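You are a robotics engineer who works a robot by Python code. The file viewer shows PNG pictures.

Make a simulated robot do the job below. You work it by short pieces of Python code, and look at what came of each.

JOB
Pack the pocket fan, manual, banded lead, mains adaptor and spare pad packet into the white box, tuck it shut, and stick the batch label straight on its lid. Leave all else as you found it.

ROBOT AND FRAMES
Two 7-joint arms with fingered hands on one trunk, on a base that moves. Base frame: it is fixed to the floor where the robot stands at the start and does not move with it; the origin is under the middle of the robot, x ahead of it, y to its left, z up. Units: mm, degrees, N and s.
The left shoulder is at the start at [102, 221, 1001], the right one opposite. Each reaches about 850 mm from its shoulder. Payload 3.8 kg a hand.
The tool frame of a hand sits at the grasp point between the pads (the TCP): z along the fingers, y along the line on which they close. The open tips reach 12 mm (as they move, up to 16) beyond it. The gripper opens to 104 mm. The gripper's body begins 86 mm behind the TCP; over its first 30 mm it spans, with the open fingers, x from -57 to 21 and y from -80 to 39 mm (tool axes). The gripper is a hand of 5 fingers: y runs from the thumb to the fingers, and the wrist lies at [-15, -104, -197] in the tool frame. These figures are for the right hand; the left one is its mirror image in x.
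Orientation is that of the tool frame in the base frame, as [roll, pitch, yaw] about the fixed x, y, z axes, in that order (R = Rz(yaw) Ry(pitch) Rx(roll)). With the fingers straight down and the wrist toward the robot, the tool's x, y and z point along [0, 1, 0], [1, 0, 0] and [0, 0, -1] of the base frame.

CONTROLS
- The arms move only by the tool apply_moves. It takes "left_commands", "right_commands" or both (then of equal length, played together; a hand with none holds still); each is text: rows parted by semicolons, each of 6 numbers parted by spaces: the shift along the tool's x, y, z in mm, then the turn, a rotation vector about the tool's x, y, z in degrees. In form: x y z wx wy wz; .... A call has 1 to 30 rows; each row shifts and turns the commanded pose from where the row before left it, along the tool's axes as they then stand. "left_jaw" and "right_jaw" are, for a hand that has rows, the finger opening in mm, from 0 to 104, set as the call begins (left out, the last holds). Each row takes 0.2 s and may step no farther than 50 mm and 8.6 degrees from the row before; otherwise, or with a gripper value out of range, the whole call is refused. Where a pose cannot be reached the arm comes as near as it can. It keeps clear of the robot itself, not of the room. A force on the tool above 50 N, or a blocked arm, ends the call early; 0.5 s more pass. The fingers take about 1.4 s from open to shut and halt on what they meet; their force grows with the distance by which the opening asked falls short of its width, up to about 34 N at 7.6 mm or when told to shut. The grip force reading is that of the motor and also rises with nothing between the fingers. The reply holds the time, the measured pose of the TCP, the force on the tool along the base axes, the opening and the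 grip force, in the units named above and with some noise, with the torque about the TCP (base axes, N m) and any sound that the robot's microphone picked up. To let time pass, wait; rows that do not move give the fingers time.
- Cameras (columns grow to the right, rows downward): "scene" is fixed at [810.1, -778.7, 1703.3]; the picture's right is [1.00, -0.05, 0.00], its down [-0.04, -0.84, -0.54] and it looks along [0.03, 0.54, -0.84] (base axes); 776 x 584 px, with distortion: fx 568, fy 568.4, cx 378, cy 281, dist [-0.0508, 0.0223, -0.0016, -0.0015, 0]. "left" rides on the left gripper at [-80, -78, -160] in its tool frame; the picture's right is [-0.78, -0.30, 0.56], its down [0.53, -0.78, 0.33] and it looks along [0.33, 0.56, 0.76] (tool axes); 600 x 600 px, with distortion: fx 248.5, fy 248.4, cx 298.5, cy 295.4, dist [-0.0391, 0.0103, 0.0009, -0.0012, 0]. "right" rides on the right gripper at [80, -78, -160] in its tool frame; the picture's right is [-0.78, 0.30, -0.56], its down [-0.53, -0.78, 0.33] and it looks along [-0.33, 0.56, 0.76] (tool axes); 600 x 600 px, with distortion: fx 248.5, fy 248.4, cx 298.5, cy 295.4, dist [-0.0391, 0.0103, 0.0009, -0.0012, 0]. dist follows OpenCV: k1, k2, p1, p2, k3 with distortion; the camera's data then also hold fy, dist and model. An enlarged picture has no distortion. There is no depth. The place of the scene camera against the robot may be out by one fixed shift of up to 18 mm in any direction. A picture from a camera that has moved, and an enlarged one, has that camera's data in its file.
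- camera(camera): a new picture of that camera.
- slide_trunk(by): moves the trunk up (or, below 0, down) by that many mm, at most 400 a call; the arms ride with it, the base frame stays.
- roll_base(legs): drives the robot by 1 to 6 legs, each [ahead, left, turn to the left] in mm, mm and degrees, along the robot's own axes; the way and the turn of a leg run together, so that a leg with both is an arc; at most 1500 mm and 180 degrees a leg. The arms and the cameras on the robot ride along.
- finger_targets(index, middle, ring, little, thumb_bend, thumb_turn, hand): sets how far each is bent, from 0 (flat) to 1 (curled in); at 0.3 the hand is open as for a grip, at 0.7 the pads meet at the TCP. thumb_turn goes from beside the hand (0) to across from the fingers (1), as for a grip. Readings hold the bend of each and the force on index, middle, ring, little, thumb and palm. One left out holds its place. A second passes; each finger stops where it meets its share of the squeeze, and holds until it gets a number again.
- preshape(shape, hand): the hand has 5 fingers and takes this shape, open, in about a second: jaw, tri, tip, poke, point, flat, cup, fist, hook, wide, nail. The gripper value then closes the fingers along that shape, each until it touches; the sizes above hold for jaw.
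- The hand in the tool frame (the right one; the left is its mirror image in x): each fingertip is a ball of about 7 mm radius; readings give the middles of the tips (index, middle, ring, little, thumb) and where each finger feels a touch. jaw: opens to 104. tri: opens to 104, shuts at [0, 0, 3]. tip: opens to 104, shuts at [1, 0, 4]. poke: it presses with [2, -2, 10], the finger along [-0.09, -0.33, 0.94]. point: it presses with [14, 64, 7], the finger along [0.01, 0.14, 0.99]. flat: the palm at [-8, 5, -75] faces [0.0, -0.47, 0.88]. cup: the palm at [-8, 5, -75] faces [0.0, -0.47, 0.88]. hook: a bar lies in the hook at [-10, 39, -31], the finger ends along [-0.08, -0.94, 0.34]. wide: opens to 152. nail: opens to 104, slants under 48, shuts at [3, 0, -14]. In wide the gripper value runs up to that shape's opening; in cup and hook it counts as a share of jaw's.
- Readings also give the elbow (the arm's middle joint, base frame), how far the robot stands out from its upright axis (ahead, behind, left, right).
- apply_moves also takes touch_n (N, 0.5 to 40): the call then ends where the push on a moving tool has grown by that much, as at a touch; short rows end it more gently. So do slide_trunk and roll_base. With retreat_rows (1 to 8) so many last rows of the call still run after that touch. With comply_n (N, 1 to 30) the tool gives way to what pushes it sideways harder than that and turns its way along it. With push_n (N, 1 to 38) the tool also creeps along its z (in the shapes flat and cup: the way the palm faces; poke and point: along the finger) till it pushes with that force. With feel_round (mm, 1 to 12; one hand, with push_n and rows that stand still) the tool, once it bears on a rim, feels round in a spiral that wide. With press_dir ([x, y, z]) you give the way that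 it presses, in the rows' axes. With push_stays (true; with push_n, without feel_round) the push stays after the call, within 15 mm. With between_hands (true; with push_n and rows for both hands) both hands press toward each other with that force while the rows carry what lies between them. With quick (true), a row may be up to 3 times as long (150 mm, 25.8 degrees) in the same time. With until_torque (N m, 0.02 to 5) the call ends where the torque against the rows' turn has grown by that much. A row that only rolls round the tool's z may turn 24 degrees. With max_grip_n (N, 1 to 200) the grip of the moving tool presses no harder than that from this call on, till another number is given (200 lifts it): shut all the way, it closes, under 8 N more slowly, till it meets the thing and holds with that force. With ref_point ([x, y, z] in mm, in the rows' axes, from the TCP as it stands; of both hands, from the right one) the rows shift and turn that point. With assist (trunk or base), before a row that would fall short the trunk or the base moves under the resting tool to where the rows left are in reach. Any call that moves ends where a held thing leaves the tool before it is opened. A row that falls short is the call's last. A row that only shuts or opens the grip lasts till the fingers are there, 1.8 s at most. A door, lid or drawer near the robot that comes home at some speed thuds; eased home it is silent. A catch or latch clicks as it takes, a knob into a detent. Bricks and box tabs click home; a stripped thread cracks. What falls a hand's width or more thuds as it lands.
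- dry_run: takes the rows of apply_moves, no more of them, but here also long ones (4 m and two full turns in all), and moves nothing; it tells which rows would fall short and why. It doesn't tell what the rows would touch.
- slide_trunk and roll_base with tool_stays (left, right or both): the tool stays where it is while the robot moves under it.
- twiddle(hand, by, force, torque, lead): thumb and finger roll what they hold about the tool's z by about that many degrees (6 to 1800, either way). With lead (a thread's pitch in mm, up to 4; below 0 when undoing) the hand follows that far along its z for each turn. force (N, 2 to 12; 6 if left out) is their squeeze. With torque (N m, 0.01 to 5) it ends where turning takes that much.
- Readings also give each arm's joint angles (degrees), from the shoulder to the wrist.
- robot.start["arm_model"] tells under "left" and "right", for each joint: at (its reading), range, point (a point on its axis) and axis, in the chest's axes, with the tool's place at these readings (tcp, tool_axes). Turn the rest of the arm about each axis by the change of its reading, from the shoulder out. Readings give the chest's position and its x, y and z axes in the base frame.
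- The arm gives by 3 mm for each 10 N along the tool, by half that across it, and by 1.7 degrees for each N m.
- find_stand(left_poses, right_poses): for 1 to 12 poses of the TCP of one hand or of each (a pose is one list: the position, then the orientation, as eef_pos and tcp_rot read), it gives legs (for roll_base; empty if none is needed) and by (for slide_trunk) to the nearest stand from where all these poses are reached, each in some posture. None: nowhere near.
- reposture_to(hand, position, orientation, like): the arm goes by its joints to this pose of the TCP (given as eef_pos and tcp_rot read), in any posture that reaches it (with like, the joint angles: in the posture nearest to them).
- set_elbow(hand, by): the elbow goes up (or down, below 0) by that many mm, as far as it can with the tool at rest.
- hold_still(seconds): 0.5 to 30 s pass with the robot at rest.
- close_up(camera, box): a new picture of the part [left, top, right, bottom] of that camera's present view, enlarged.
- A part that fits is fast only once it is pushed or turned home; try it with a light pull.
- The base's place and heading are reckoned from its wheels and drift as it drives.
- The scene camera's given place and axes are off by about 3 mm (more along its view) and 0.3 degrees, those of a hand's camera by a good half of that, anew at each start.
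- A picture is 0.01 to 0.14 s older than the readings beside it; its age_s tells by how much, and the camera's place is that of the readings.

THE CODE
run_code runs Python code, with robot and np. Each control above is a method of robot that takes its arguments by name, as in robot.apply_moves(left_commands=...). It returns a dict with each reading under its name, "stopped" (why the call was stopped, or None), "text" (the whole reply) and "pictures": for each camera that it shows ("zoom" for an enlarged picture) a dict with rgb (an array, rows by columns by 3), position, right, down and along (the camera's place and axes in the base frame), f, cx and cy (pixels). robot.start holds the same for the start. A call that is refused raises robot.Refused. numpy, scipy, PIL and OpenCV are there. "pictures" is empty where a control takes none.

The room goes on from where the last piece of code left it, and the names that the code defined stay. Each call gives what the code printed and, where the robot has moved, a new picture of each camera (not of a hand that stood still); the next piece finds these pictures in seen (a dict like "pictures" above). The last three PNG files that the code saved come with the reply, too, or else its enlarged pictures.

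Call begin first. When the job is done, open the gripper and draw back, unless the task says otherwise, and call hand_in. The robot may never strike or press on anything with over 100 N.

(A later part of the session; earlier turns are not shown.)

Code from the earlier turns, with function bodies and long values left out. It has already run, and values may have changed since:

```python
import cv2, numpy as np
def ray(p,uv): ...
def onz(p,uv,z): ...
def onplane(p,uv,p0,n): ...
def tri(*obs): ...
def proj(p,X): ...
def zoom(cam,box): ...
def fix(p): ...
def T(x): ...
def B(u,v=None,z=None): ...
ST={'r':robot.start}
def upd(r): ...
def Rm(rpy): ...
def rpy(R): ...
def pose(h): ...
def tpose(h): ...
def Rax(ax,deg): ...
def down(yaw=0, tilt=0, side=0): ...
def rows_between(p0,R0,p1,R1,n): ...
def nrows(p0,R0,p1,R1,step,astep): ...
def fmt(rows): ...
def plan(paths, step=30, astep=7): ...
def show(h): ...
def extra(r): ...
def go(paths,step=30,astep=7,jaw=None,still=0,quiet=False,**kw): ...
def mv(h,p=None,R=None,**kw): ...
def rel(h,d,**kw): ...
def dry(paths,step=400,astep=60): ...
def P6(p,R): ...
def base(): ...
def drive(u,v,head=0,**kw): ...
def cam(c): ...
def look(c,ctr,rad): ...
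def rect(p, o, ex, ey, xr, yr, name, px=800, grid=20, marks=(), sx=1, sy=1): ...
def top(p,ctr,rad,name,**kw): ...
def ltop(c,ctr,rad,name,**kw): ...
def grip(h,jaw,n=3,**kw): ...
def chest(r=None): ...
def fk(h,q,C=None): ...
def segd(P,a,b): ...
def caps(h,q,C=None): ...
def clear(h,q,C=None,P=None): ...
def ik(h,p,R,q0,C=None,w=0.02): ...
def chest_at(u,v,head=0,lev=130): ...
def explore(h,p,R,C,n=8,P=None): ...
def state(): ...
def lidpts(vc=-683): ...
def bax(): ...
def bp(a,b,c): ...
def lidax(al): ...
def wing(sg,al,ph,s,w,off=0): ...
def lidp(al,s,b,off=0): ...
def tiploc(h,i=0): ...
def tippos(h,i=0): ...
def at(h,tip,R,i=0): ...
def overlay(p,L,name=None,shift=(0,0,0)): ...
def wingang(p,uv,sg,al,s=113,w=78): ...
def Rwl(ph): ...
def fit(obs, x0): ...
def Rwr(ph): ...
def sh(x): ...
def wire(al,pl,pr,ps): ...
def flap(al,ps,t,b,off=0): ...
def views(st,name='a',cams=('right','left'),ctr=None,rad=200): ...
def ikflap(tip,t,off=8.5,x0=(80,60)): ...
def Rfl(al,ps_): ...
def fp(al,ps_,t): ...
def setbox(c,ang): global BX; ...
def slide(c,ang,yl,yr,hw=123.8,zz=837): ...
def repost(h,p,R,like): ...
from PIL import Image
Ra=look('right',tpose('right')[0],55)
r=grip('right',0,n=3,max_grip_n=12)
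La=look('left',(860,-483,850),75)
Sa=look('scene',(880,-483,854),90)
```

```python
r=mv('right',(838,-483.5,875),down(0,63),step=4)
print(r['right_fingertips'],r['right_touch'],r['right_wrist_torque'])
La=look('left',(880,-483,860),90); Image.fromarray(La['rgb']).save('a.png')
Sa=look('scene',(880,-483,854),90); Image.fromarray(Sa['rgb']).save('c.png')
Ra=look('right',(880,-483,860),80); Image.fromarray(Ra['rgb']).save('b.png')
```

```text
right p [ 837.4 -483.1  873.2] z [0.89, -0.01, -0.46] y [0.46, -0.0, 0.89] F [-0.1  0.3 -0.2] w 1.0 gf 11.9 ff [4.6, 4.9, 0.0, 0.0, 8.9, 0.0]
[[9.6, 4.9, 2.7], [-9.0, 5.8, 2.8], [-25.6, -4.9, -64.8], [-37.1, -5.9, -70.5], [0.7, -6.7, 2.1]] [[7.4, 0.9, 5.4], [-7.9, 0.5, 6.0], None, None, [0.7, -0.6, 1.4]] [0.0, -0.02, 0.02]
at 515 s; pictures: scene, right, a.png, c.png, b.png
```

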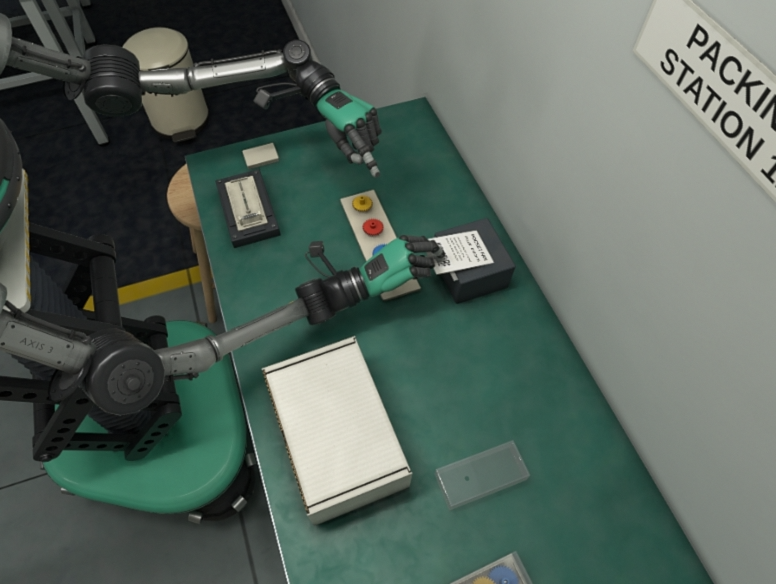

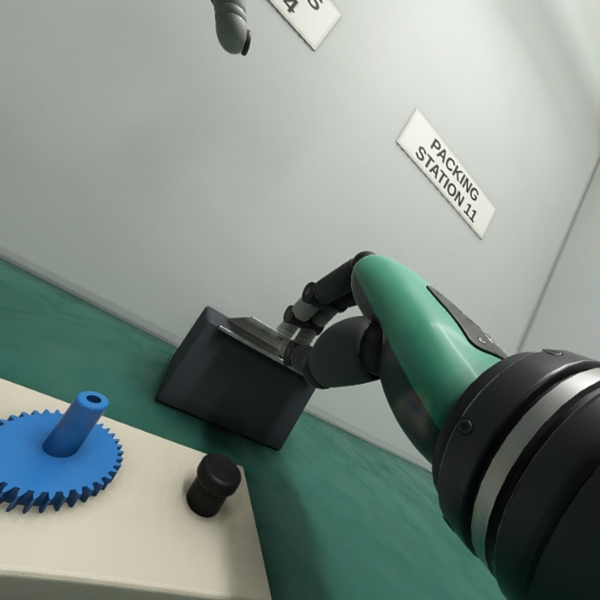

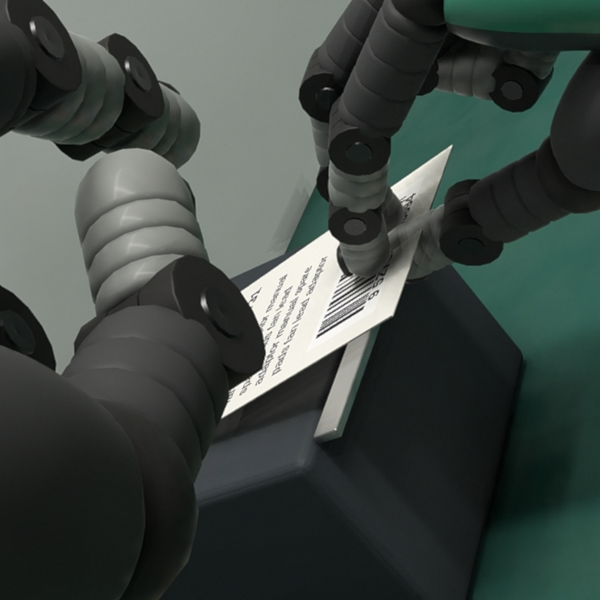

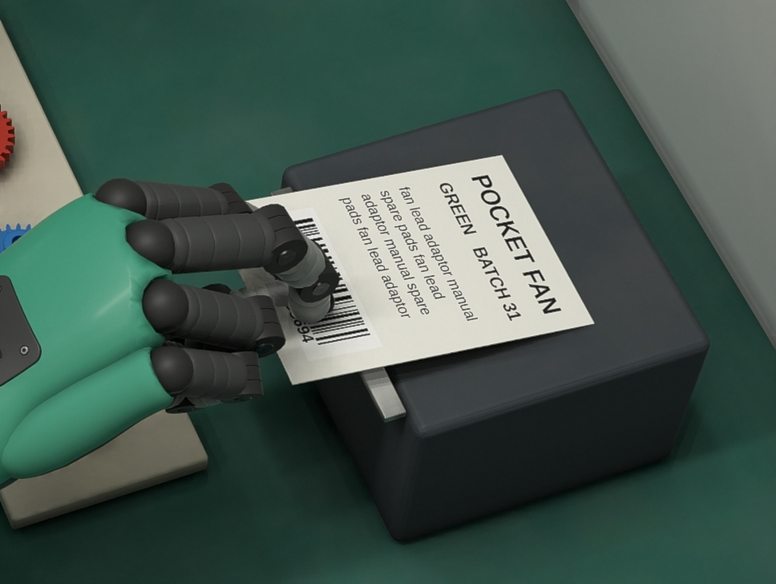

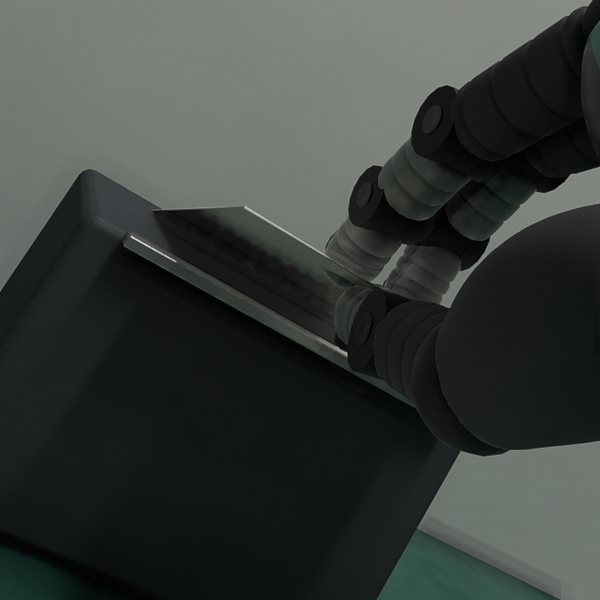

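```python
r=mv('right',(835,-483.5,915),down(0,63),step=6)
print(r['right_fingertips'],r['right_touch'])
r=mv('right',(815,-483.5,965),down(0,63),step=8)
print(r['right_fingertips'],r['right_touch'])
La=look('left',(860,-483,935),100); Image.fromarray(La['rgb']).save('a.png')
Sa=look('scene',(860,-483,935),90); Image.fromarray(Sa['rgb']).save('c.png')
Ra=look('right',(860,-483,935),90); Image.fromarray(Ra['rgb']).save('b.png')
```

```text
right p [ 836.5 -483.5  915. ] z [0.89, 0.0, -0.45] y [0.45, 0.0, 0.89] F [ 0.5 -0.3  0. ] w 0.6 gf 12.0 ff [4.8, 4.3, 0.0, 0.1, 9.0, 0.0]
[[8.9, 5.6, 3.2], [-10.7, 5.1, 4.1], [-24.7, -4.6, -64.6], [-37.1, -5.9, -70.5], [-0.1, -5.1, 1.5]] [[10.3, 1.0, 3.0], [-9.0, 0.3, 3.7], None, None, [-0.6, -0.4, 2.8]]
right p [ 814.5 -484.8  965.4] z [0.89, -0.0, -0.45] y [0.45, -0.01, 0.89] F [ 0.8 -1.   0.3] w 0.6 gf 12.7 ff [4.7, 4.2, 0.0, 0.0, 9.1, 0.0]
[[9.2, 5.3, 2.4], [-10.7, 5.1, 4.1], [-24.7, -4.6, -64.6], [-37.1, -5.9, -70.5], [-0.1, -5.1, 1.5]] [[8.8, 1.0, 2.9], [-8.9, -0.1, 3.2], None, None, [0.7, -0.3, 2.0]]
at 518 s; pictures: scene, right, a.png, c.png, b.png
```

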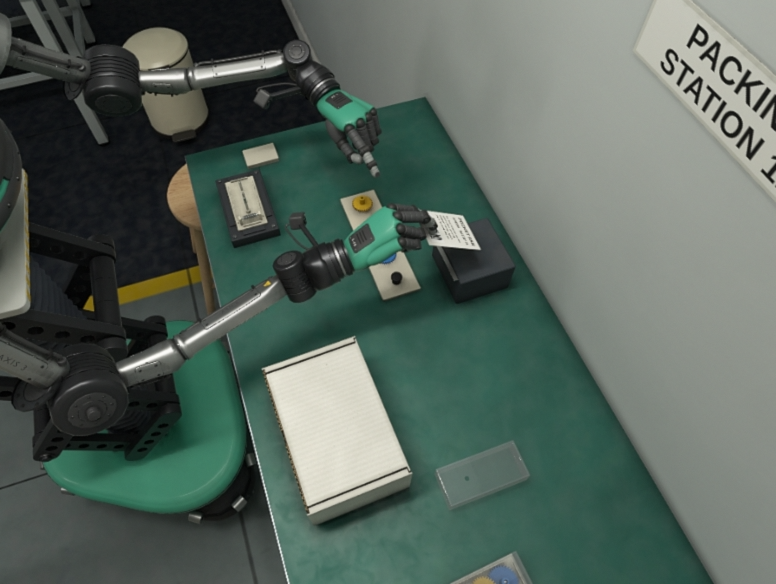

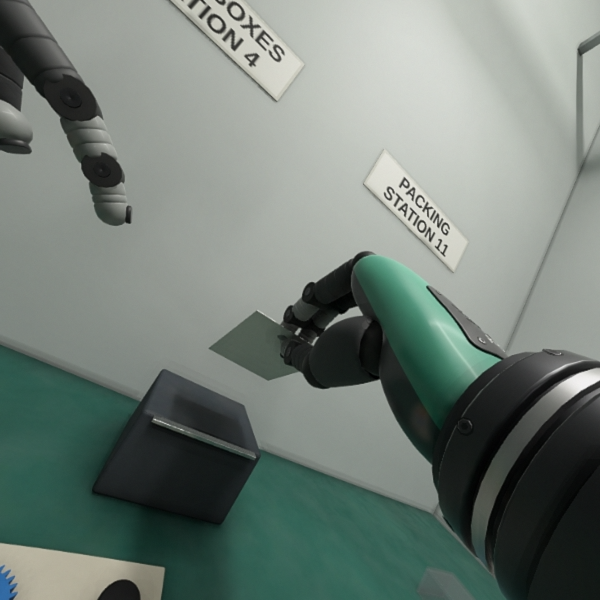

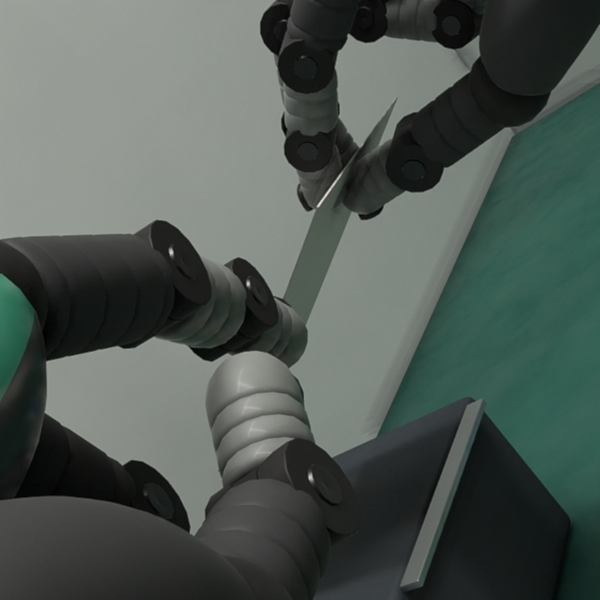

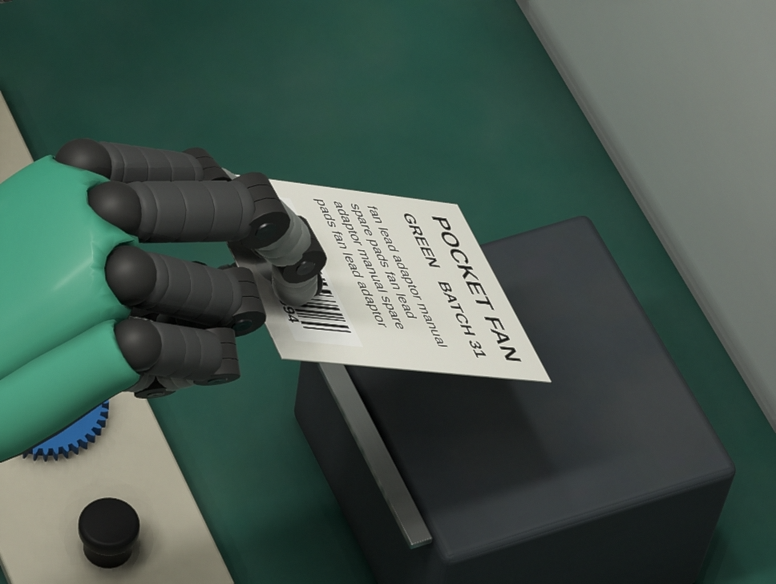

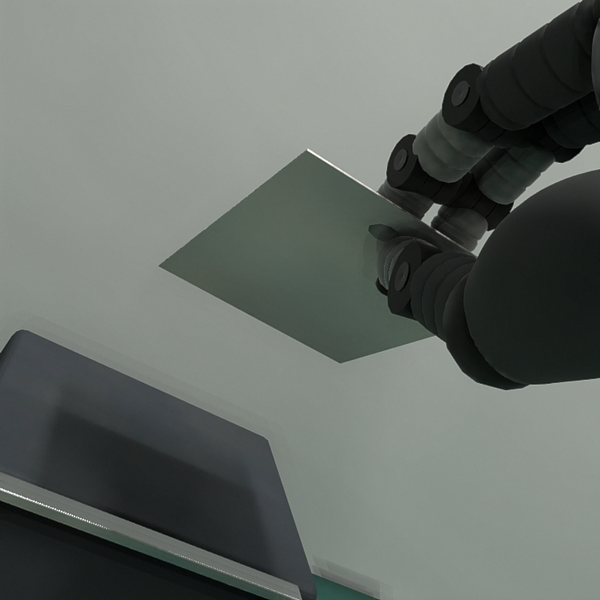

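```python
from scipy.optimize import least_squares
from scipy.spatial.transform import Rotation as Rot
LL,LW=116.,77.
CORN={'nl':(-LL/2,LW/2,0),'nr':(-LL/2,-LW/2,0),'fl':(LL/2,LW/2,0),'fr':(LL/2,-LW/2,0)}
def fitlab(obs,x0,shiftw=None,verbose=True):
    # obs: list of (pic,{corner:uv},weight,is_scene)
    def f(x):
        R=Rot.from_euler('xyz',x[3:6],degrees=True).as_matrix();res=[]
        for pic,cs,w,sc in obs:
            for k,uv in cs.items():
                P=x[:3]+R@np.array(CORN[k])+(x[6:9] if sc else 0)
                res+=list((proj(pic,B(P))[0]-np.array(uv))*w)
        return np.r_[res,(x[6:9]-np.array([-2,5,0]))*(shiftw or 0.3)]
    s_=least_squares(f,np.r_[x0,0,0,0])
    if verbose: print('fit',s_.x.round(1),'res',s_.fun.round(1))
    return s_.x[:3],Rot.from_euler('xyz',s_.x[3:6],degrees=True).as_matrix()
c_,R_=fitlab([(Ra,{'nl':(307,149),'fl':(159,266),'fr':(340,363)},1,False),(Sa,{'fl':(457,204),'fr':(551,381),'nr':(282,358)},1,True),(La,{'nr':(396,97),'nl':(317,208)},0.5,False)],[855,-484,935,0,35,0])
p,R=tpose('right')
LT=(R.T@(c_-p),R.T@R_)
for k in CORN: print(k,(c_+R_@np.array(CORN[k])).round(1),(LT[0]+LT[1]@np.array(CORN[k])).round(1))
```

```text
fit [ 858.1 -485.8  942.2    1.4   30.3   -0.6   -1.     8.4   -3.2] res [-1.4  3.8 -1.5 -0.7 -1.6  0.4  2.1 -0.3  0.   0.6 -1.8 -0.3 -2.5 -4.4
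 -4.  -5.9  0.3  1.  -0.9]
nl [ 808.8 -446.8  972.2] [38.   3.3 -8.2]
nr [ 807.1 -523.8  970.6] [-38.9   1.5  -8.9]
fl [ 909.  -447.8  913.7] [ 37.1  -3.8 107.6]
fr [ 907.3 -524.8  912.1] [-39.9  -5.5 106.8]
at 518 s; pictures: none, as the robot has not moved
```

```python
qr=np.array(ST['r']['right_joint angles']);ql=np.array(ST['r']['left_joint angles'])
print(qr,ql)
tl=tiploc('left',0);print(tl)
for bu in (-10,30,70):
 for lev in (130,220):
    C=chest_at(bu,-480,0,lev)
    print('base',bu,'lev',lev)
    for tilt,z,u in ((73,905,540),(63,884,535),(63,900,470)):
        q,e=ik('right',np.array([u,-704,z*1.]),down(1,tilt),[0,25,-20,110,-100,-20,110],C)
        print('   R',tilt,q.round(0),round(e,1),fk('right',q,C)[2][3].round(0),clear('right',q,C)['wallR'])
    for yaw in (-45,-60,-75):
        R=down(yaw,15);p=np.array([633,-704,876.])-R@tl
        q,e=ik('left',p,R,ql,C)
        print('   L',yaw,q.round(0),round(e,1),fk('left',q,C)[2][3].round(0))
```

```text
[ 17.4  12.7 -19.7  82.2 -99.8 -18.8 114.9] [ 44.3   9.2 -20.1  55.7  86.7 -61.7 -75.3]
[-13.8  61.7  -0.3]
base -10 lev 130
   R 73 [  -3.   33.  -18.  110. -106.  -33.  129.] 0.0 [  21. -853.  902.] 206
   R 63 [ -7.  26. -11. 115. -89. -20. 108.] 0.0 [  -1. -823.  888.] 236
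   R 63 [-22.  27.  -7. 127. -92. -21. 109.] 0.0 [ -63. -832.  910.] 228
   L -45 [ 50. -13. -35.  65.  21. -55.  -8.] 0.0 [ 246. -340.  959.]
   L -60 [ 59. -10. -36.  52.  47. -53. -31.] 0.0 [ 277. -328.  993.]
   L -75 [ 80. -18. -37.  11.  77. -54. -69.] 2.5 [ 305. -368. 1091.]
base -10 lev 220
   R 73 [   4.   33.  -32.   89. -117.  -46.  145.] 0.0 [  45. -846.  992.] 213
   R 63 [  -1.   32.  -26.   94. -108.  -34.  136.] 0.0 [  26. -843.  990.] 217
   R 63 [ -15.   35.  -22.  107. -108.  -37.  132.] 0.0 [ -32. -860. 1006.] 200
   L -45 [ 47. -17. -30.  44.  24. -38. -20.] 0.0 [ 227. -359. 1060.]
   L -60 [ 66. -20. -36.  11.  70. -36. -62.] 1.7 [ 272. -375. 1141.]
   L -75 [ 69. -17. -51.  11.  94. -45. -78.] 37.0 [ 279. -364. 1146.]
base 30 lev 130
   R 73 [ -11.   35.  -16.  117. -108.  -36.  130.] 0.0 [  28. -863.  913.] 196
   R 63 [-16.  27.  -9. 121. -94. -22. 112.] 0.0 [   2. -832.  901.] 228
   R 63 [-31.  30.  -6. 132. -99. -26. 117.] 0.0 [ -56. -845.  935.] 214
   L -45 [ 41. -13. -34.  77.  15. -60.  -7.] 0.0 [ 254. -341.  930.]
   L -60 [ 50.  -9. -35.  68.  39. -59. -26.] 0.0 [ 290. -320.  956.]
   L -75 [ 62.  -9. -38.  48.  62. -60. -49.] 0.0 [ 326. -320. 1004.]
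base 30 lev 220
   R 73 [  -4.   35.  -30.   95. -117.  -48.  144.] 0.0 [  53. -857.  998.] 202
   R 63 [  -8.   34.  -25.  100. -109.  -37.  135.] 0.0 [  33. -853.  998.] 206
   R 63 [ -22.   38.  -21.  112. -109.  -41.  133.] 0.0 [ -19. -871. 1022.] 189
   L -45 [ 35. -17. -27.  61.  15. -45. -18.] 0.0 [ 225. -359. 1023.]
   L -60 [ 48. -11. -36.  48.  47. -44. -39.] 0.0 [ 275. -331. 1056.]
   L -75 [ 67. -18. -41.  11.  83. -47. -77.] 7.2 [ 316. -368. 1142.]
base 70 lev 130
   R 73 [ -20.   38.  -15.  122. -110.  -39.  130.] 0.0 [  36. -874.  930.] 185
   R 63 [-24.  30.  -8. 127. -99. -26. 117.] 0.0 [   9. -845.  921.] 214
   R 63 [ -41.   34.   -5.  137. -105.  -32.  123.] 0.0 [ -42. -863.  968.] 196
   L -45 [ 33. -14. -34.  87.  10. -64.  -7.] 0.0 [ 259. -346.  909.]
   L -60 [ 42.  -8. -35.  80.  33. -63. -23.] 0.0 [ 301. -316.  928.]
   L -75 [ 54.  -5. -38.  65.  56. -63. -41.] 0.0 [ 343. -302.  966.]
base 70 lev 220
   R 73 [ -11.   37.  -29.  101. -118.  -51.  143.] 0.0 [  63. -867. 1008.] 192
   R 63 [ -16.   36.  -24.  106. -110.  -40.  135.] 0.0 [  44. -864. 1010.] 196
   R 63 [ -29.   41.  -22.  116. -110.  -46.  133.] 0.0 [   1. -886. 1043.] 174
   L -45 [ 25. -18. -27.  73.   9. -49. -18.] 0.0 [ 224. -362. 1000.]
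   L -60 [ 38.  -9. -35.  63.  37. -49. -34.] 0.0 [ 279. -322. 1020.]
   L -75 [ 51.  -9. -39.  44.  64. -52. -58.] 0.0 [ 327. -324. 1067.]
at 518 s; pictures: none, as the robot has not moved
```

```python
mv('right',(790,-484,985),down(0,70),step=15,astep=4)
r=upd(robot.slide_trunk(by=-90,tool_stays='both'));extra(r);print(r['stopped']);show('left');show('right');state()
if tpose('right')[0][2]>960:
    drive(25,-478,0);show('left');show('right');state()
print(ST['r']['right_touch'])
```

```text
right p [ 789.9 -482.8  985. ] z [0.94, -0.0, -0.35] y [0.35, 0.0, 0.94] F [ 0.9  0.5 -0.2] w 0.6 gf 11.9 ff [4.8, 4.4, 0.0, 0.0, 9.0, 0.0]
None
left p [ 770.3 -299.7  941.9] z [0.2, -0.53, -0.82] y [0.28, -0.77, 0.57] F [ 0.2 -0.1  1.6] w 96.2 gf 0.1 ff [0.0, 0.1, 0.1, 0.0, 0.1, 0.0]
right p [ 788.9 -482.3  985.8] z [0.94, 0.0, -0.35] y [0.35, 0.0, 0.94] F [-0.9  0.2 -0.3] w 0.2 gf 12.8 ff [5.2, 4.4, 0.0, 0.0, 9.5, 0.0]
base (array([ 150.4, -308.1]), -0.5) trunk [-232.0, 224.0] out [665.0, 336.0, 361.0, 334.0]
  left [48.2, 14.4, -20.7, 75.5, 82.6, -64.5, -56.3] elbow [408.6 -25.9 959.2] {'upper': 515, 'fore': 464, 'wrist': 342, 'cam': 401, 'stalk': 414, 'wallR': 835, 'table': 121}
  right [14.3, 11.2, -13.4, 105.8, -69.9, -15.5, 77.8] elbow [ 260.9 -579.9  871.6] {'upper': 185, 'fore': 48, 'wrist': 72, 'cam': 175, 'stalk': 129, 'wallR': 478, 'table': 38}
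base (array([  29. , -471.9]), -0.5) None
left p [ 644.  -467.9  941.3] z [0.2, -0.53, -0.82] y [0.28, -0.78, 0.57] F [ 0.1 -0.  -0.3] w 96.2 gf 0.0 ff [0.0, 0.0, 0.0, 0.0, 0.1, 0.0]
right p [ 663.1 -652.   984.4] z [0.94, -0.0, -0.34] y [0.34, 0.0, 0.94] F [ 0.  -0.2  0. ] w 0.2 gf 12.0 ff [5.1, 4.4, 0.0, 0.0, 9.5, 0.0]
base (array([  29. , -471.9]), -0.5) trunk [-234.0, 223.0] out [665.0, 379.0, 351.0, 332.0]
  left [48.2, 14.4, -20.7, 75.4, 82.6, -64.5, -56.3] elbow [ 284.5 -193.1  958.3] {'upper': 397, 'fore': 308, 'wrist': 181, 'cam': 254, 'stalk': 267, 'wallR': 665, 'table': 122}
  right [14.2, 11.1, -13.3, 105.7, -70.1, -15.4, 78.0] elbow [ 131.9 -747.9  873.3] {'upper': 315, 'fore': 63, 'wrist': 54, 'cam': 71, 'stalk': 84, 'wallR': 311, 'table': 38}
[[8.1, -0.2, 3.1], [-10.0, 0.2, 3.5], None, None, [-1.0, -0.5, 2.0]]
at 524 s; pictures: scene, right, left
```

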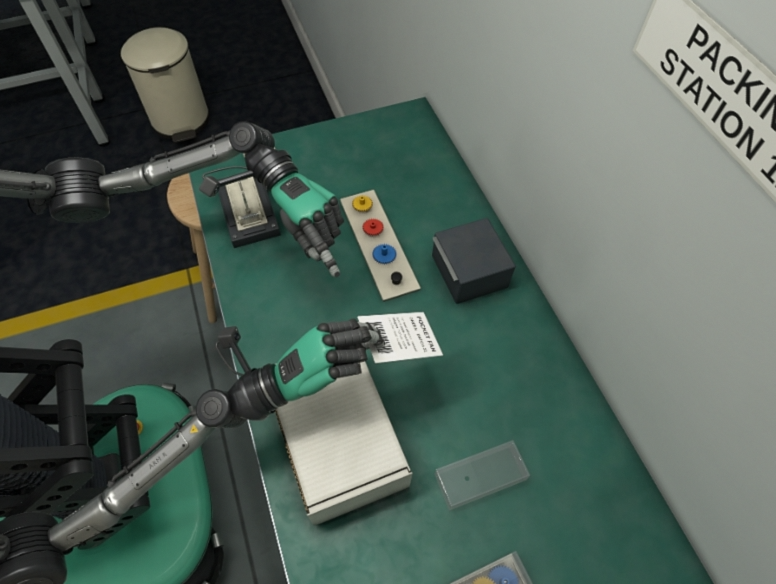

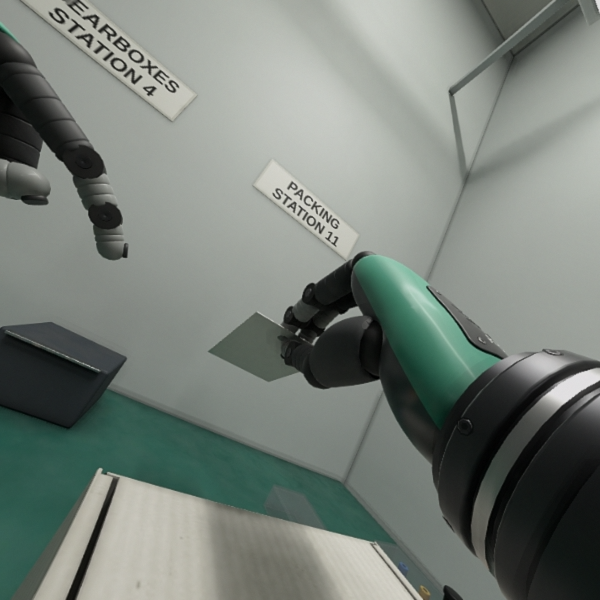

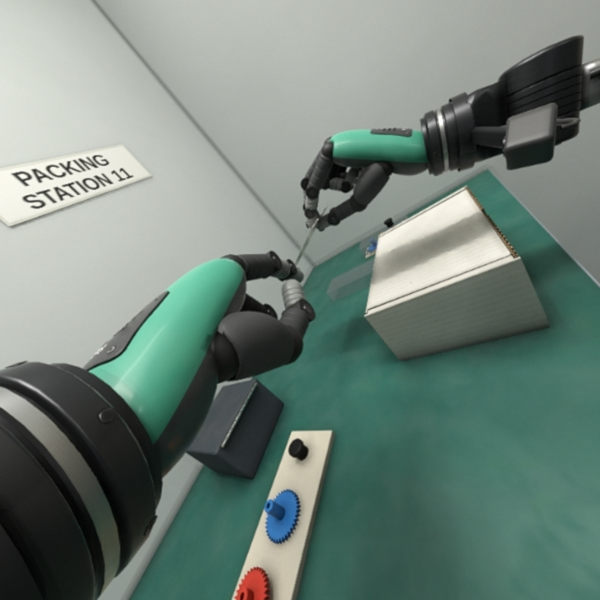

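```python
dry({'right':[((500,-702,985),down(1,66))]})
mv('right',(500,-702,985),down(1,66),step=15,astep=4)
mv('left',(620,-570,975),down(-60,15),step=20)
state()
Pl=ltop('left',(583,-702,869),140,'a.png',grid=20,px=3)
Pr=ltop('right',(583,-702,869),140,'b.png',grid=20,px=3)
Ps=ltop('scene',(583,-702,869),140,'c.png',grid=20,px=3)
```

```text
every row is in reach
right fingertips at the last pose, as now bent (base frame): [[684.0, -518.0, 989.0], [690.0, -535.0, 989.0], [631.0, -570.0, 1009.0], [629.0, -583.0, 1009.0], [682.0, -528.0, 980.0]]
right p [ 500.2 -701.5  986.2] z [0.91, 0.02, -0.41] y [0.41, 0.0, 0.91] F [ 0.1 -0.   0.8] w 0.3 gf 12.0 ff [5.6, 4.2, 0.0, 0.0, 10.0, 0.0]
left p [ 619.7 -570.3  975.3] z [0.13, -0.22, -0.97] y [0.49, -0.84, 0.26] F [ 0.1 -0.1  0.1] w 96.2 gf 0.1 ff [0.0, 0.0, 0.1, 0.0, 0.0, 0.1]
base (array([  29.2, -471.7]), -0.5) trunk [-234.0, 223.0] out [647.0, 379.0, 336.0, 409.0]
  left [64.0, 10.3, -43.9, 80.8, 57.7, -65.3, -13.2] elbow [ 332.  -223.9 1012.8] {'upper': 366, 'fore': 268, 'wrist': 154, 'cam': 225, 'stalk': 238, 'wallR': 538, 'table': 178}
  right [-21.2, 24.3, -1.4, 138.4, -61.7, -17.7, 78.6] elbow [ -32.8 -812.8  910.6] {'upper': 455, 'fore': 207, 'wrist': 125, 'cam': 185, 'stalk': 198, 'wallR': 243, 'table': 73}
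at 529 s; pictures: scene, right, left
```

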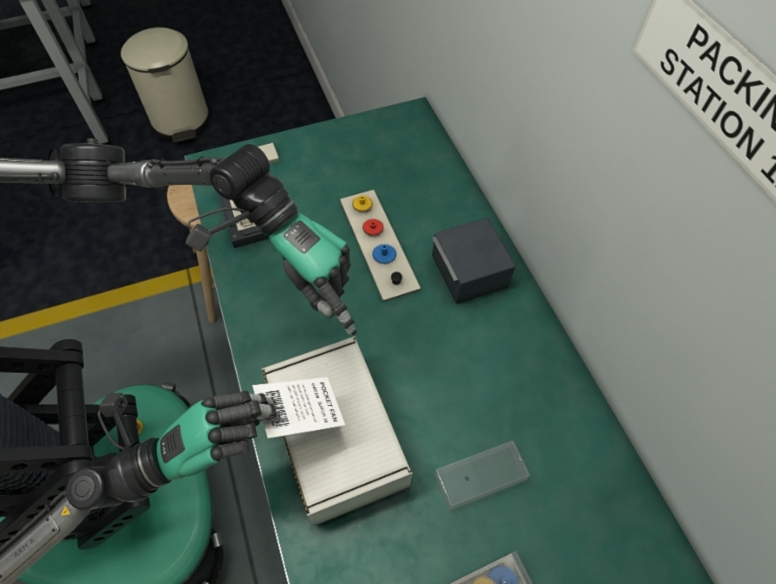

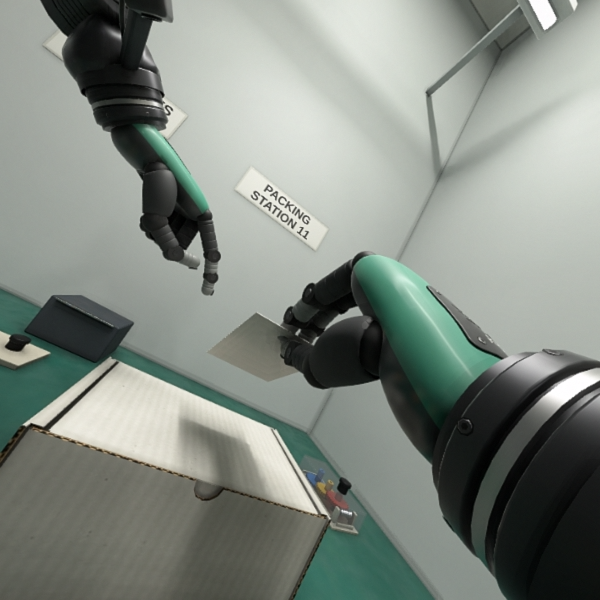

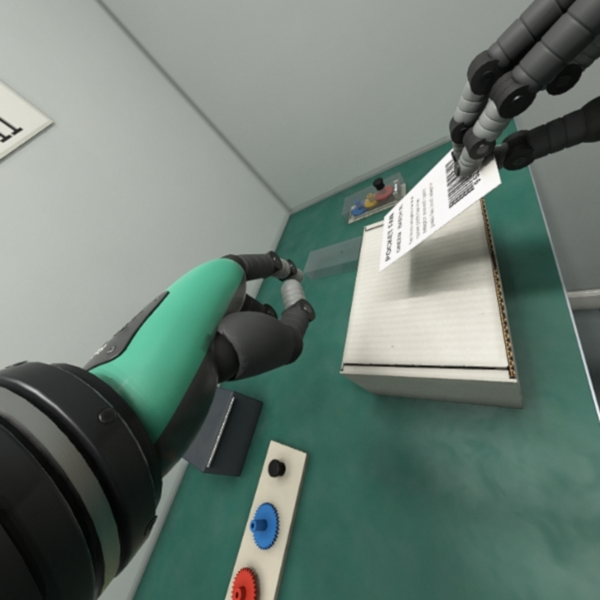

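```python
Pl=ltop('left',(583,-702,869),140,'a',grid=20,px=840)
Pr=ltop('right',(583,-702,869),140,'b',grid=20,px=840)
Ps=ltop('scene',(583,-702,869),140,'c',grid=20,px=840)
```

```text
at 529 s; pictures: a.png, b.png, c.png
```

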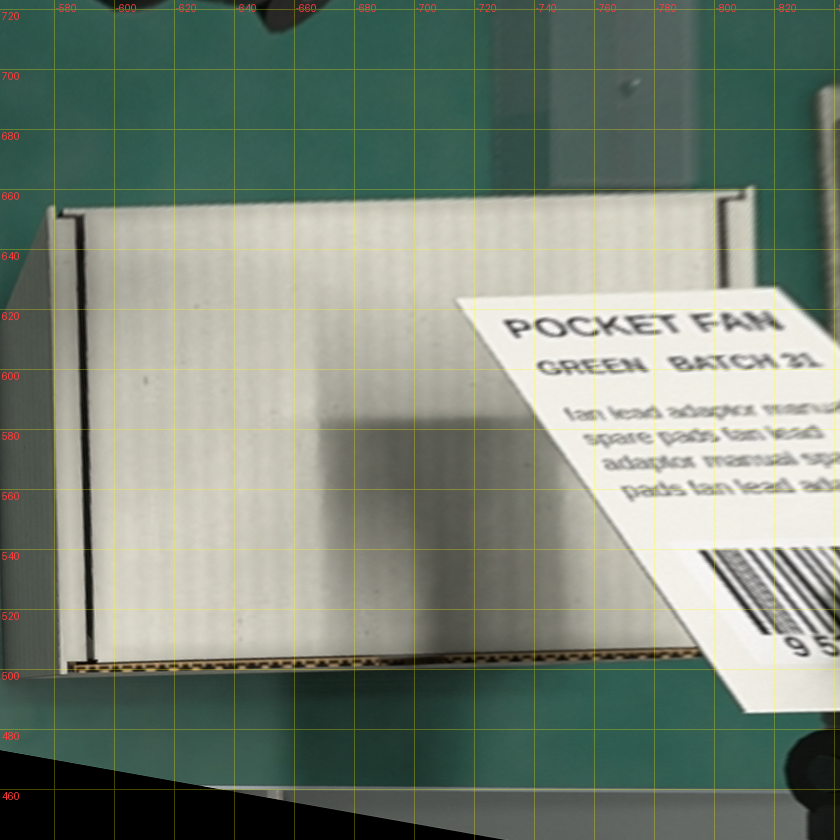

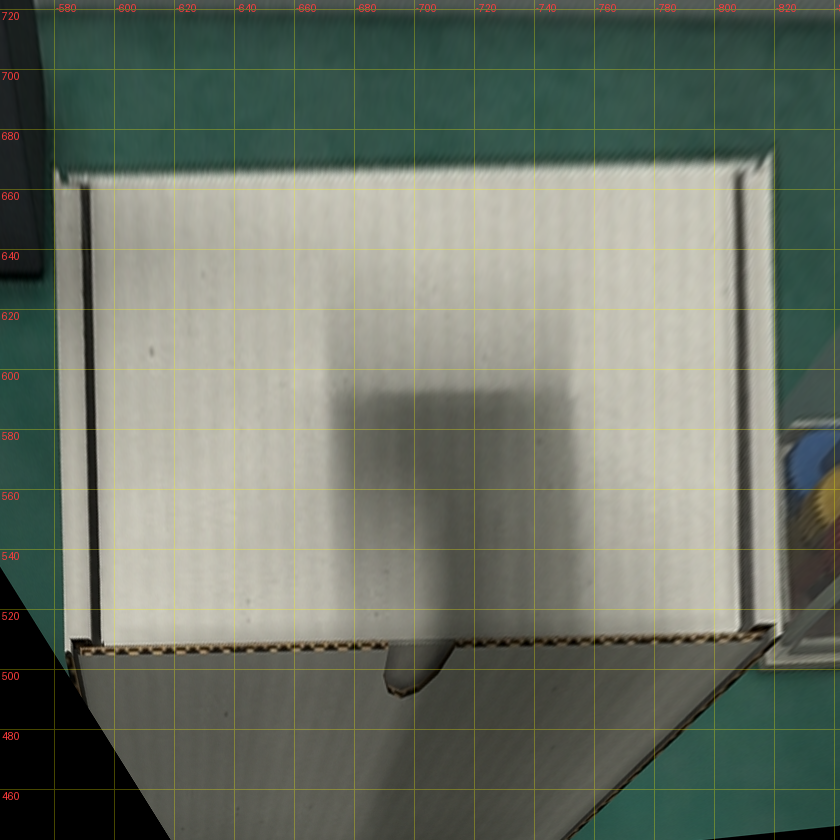

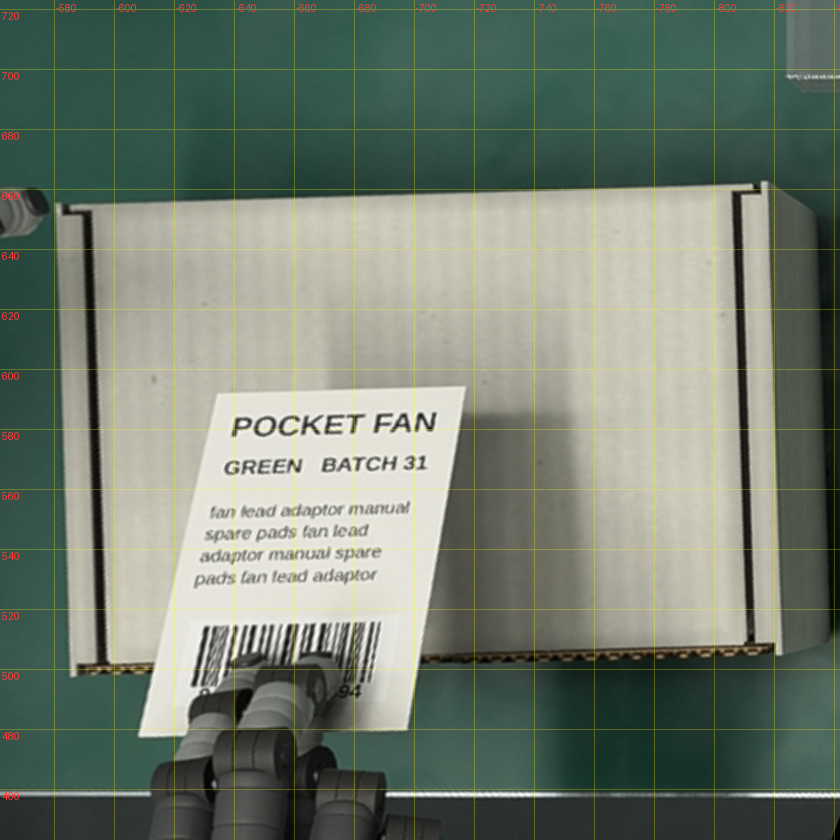

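```python
LC=np.array([582,-699,868.]);ANG=1.45
def labpose(far,alpha,yaw=ANG):
    # tool pose so that the label's far-edge middle is at far, label sloping down by alpha
    Rl=Rax([0,0,1],yaw)@Rax([0,1,0],alpha)
    c=np.array(far,float)-Rl@np.array([LL/2,0,0])
    R=Rl@LT[1].T
    return c-R@LT[0],R
ex=Rax([0,0,1],ANG)@np.array([1,0,0.]);ey=Rax([0,0,1],ANG)@np.array([0,1,0.])
FAR=LC+ex*58
p,R=labpose(FAR+[0,0,14],21);print(p,R[:,2],R[:,1],R[:,0])
dry({'right':[(p,R)]})
mv('right',p,R,step=10,astep=3,touch_n=3);state()
Pl=ltop('left',(590,-700,882),100,'a',grid=20,px=800)
Ps=ltop('scene',(590,-700,882),100,'c',grid=20,px=800)
Ra=look('right',(570,-700,890),110); Image.fromarray(Ra['rgb']).save('b.png')
```

```text
[ 539.1 -699.6  918.7] [ 1.   0.  -0.3] [0.3 0.  1. ] [-0.  1. -0.]
every row is in reach
right fingertips at the last pose, as now bent (base frame): [[720.0, -505.0, 922.0], [727.0, -522.0, 922.0], [667.0, -558.0, 935.0], [665.0, -571.0, 935.0], [719.0, -514.0, 913.0]]
right p [ 540.9 -700.1  918.4] z [0.95, 0.03, -0.3] y [0.3, 0.03, 0.95] F [-0.3  0.1 -0.4] w 0.3 gf 11.8 ff [5.5, 4.4, 0.0, 0.0, 10.2, 0.0]
base (array([  29.2, -471.7]), -0.5) trunk [-234.0, 223.0] out [648.0, 379.0, 336.0, 441.0]
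  left [64.0, 10.4, -43.8, 81.0, 57.8, -65.3, -13.3] elbow [ 332.  -223.9 1012.8] {'upper': 366, 'fore': 267, 'wrist': 154, 'cam': 224, 'stalk': 237, 'wallR': 539, 'table': 177}
  right [-11.9, 31.2, -12.3, 117.9, -111.1, -28.1, 130.5] elbow [  15.  -841.9  908.5] {'upper': 432, 'fore': 141, 'wrist': 40, 'cam': 115, 'stalk': 126, 'wallR': 217, 'table': 51}
at 533 s; pictures: scene, right, a.png, c.png, b.png
```

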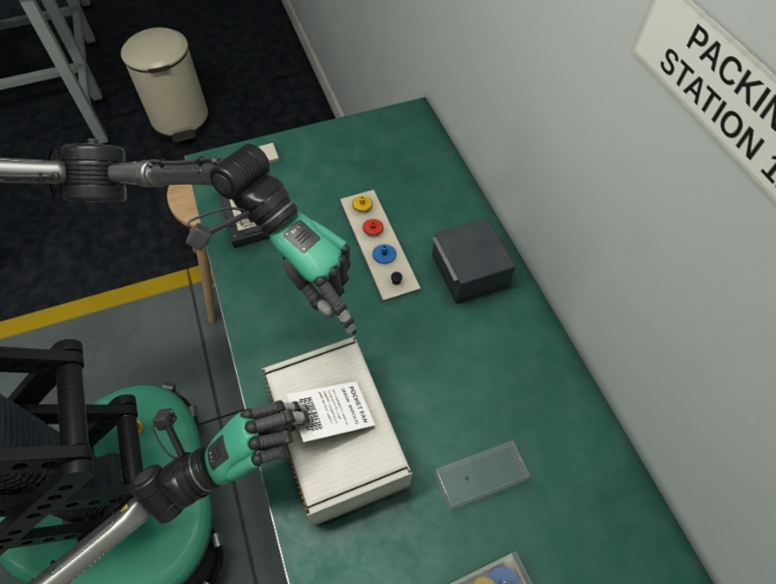

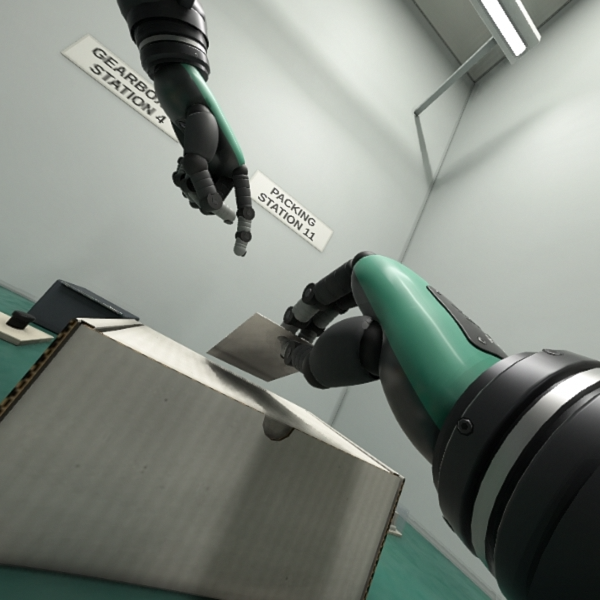

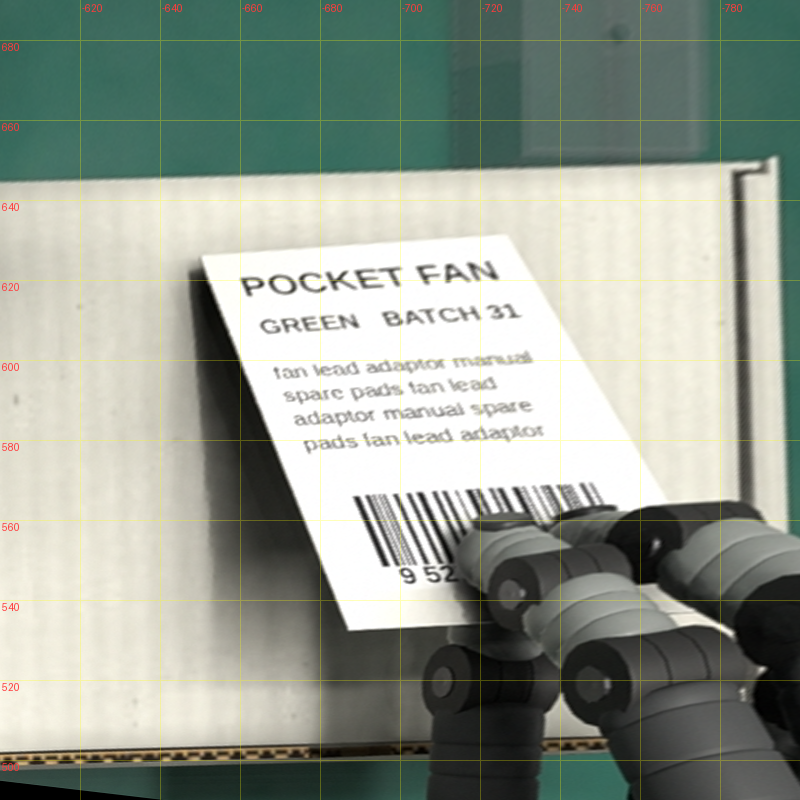

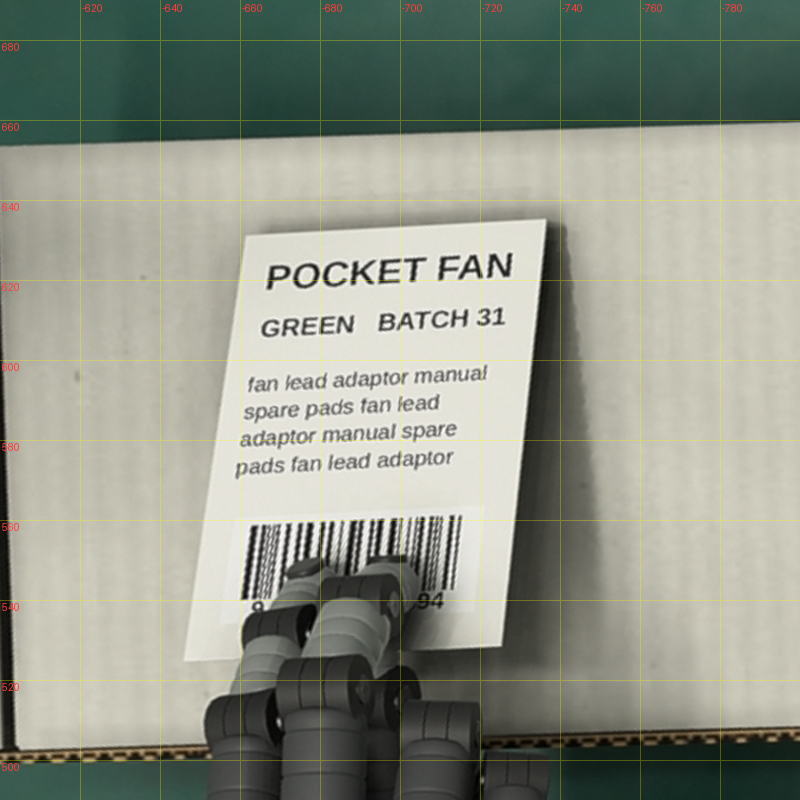

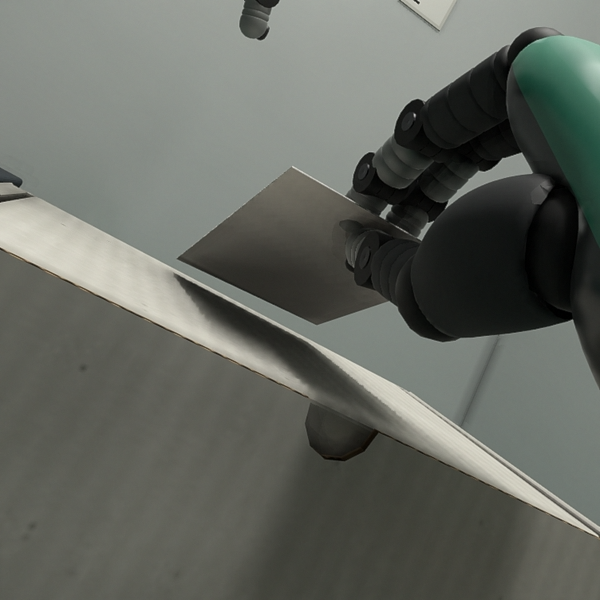

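```python
def r2p(pic,xy,ctr,rad,px=800):
    s=px/(2*rad);P=np.array([ctr[0]+rad-xy[1]/s,ctr[1]+rad-xy[0]/s,ctr[2]]);return proj(pic,B(P))[0]
ct=(590,-700,882)
oL={k:r2p(Pl,v,ct,100) for k,v in {'fl':(201,256),'fr':(509,234),'nl':(348,630)}.items()}
oS={k:r2p(Ps,v,ct,100) for k,v in {'fl':(246,235),'fr':(546,219),'nl':(184,661),'nr':(502,646)}.items()}
oR={'nl':(292,166),'fl':(177,259),'fr':(317,324)}
x0=[585,-699,903,0,21,1]
print('scene only');fitlab([(Ps,oS,1,True)],x0)
print('right only');fitlab([(Ra,oR,1,False)],x0)
print('left only');fitlab([(Pl,oL,1,False)],x0)
print('R+S');fitlab([(Ra,oR,1,False),(Ps,oS,1,True)],x0)
print('L+S');fitlab([(Pl,oL,1,False),(Ps,oS,1,True)],x0)
print('all');c_,R_=fitlab([(Ra,oR,1,False),(Ps,oS,1,True),(Pl,oL,1,False)],x0)
for k in CORN: print(k,(c_+R_@np.array(CORN[k])).round(1))
```

```text
scene only
fit [ 582.9 -702.5  895.8   -2.1   23.2    1.9   -2.     5.     0. ] res [ 0.  -0.1 -0.   0.1 -0.   0.1  0.  -0.1 -0.   0.   0. ]
right only
fit [ 586.  -700.7  901.6   -3.    23.3    1.    -2.     5.     0. ] res [ 0.  0. -0.  0. -0.  0.  0.  0.  0.]
left only
fit [ 581.1 -696.7  896.    -3.4   23.6    1.    -2.     5.     0. ] res [ 0. -0. -0. -0. -0.  0.  0.  0.  0.]
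R+S
fit [ 584.1 -700.3  901.4   -2.9   23.     1.4   -3.3    2.1   -3.8] res [ 1.1  0.7 -1.2 -0.8 -0.5 -0.2  1.   0.6  0.5  0.7 -0.3 -0.5 -1.  -0.9
 -0.4 -0.9 -1.1]
L+S
fit [ 582.2 -699.   892.9   -2.7   22.8    1.6   -1.3    2.3    0.6] res [-0.1 -0.9 -0.2  1.2  0.2 -0.2  0.3  0.5 -0.1 -0.1  0.1  0.5 -0.4 -0.8
  0.2 -0.8  0.2]
all
fit [ 580.2 -697.5  899.7   -2.8   22.8    1.3    0.7   -0.1   -3.6] res [-6.6  0.4 -7.9  0.4 -4.2  2.3  1.1  0.7  0.2  0.8 -0.1 -0.5 -1.3 -1.1
 -3.  -5.8 -2.1 -5.6  2.1 -9.2  0.8 -1.5 -1.1]
nl [ 525.1 -660.3  920.5]
nr [ 528.3 -737.2  924. ]
fl [ 632.  -657.9  875.4]
fr [ 635.2 -734.7  878.9]
at 533 s; pictures: none, as the robot has not moved
```

```python
p,R=tpose('right')
c_=np.array([584,-699.5,899.5]);R_=Rot.from_euler('xyz',[-2.8,23.1,1.3],degrees=True).as_matrix()
LT=(R.T@(c_-p),R.T@R_)
p,R=labpose(FAR+[0,0,4],22);print(p,R[:,2],R[:,1],R[:,0])
mv('right',p,R,step=4,astep=1.5,touch_n=2.5)
ct=(590,-700,869)
Pl=ltop('left',ct,100,'a',grid=20,px=800)
Ps=ltop('scene',ct,100,'c',grid=20,px=800)
Ra=look('right',(570,-700,885),90); Image.fromarray(Ra['rgb']).save('b.png')
```

```text
[ 542.8 -699.7  911.8] [ 1.   0.  -0.3] [ 0.3 -0.   1. ] [-0.  1.  0.]
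right p [ 541.8 -699.3  911.9] z [0.96, 0.03, -0.28] y [0.28, -0.02, 0.96] F [ 0.5 -0.   0. ] w 0.3 gf 11.4 ff [5.4, 4.5, 0.1, 0.0, 10.0, 0.0]
at 533 s; pictures: scene, right, a.png, c.png, b.png
```

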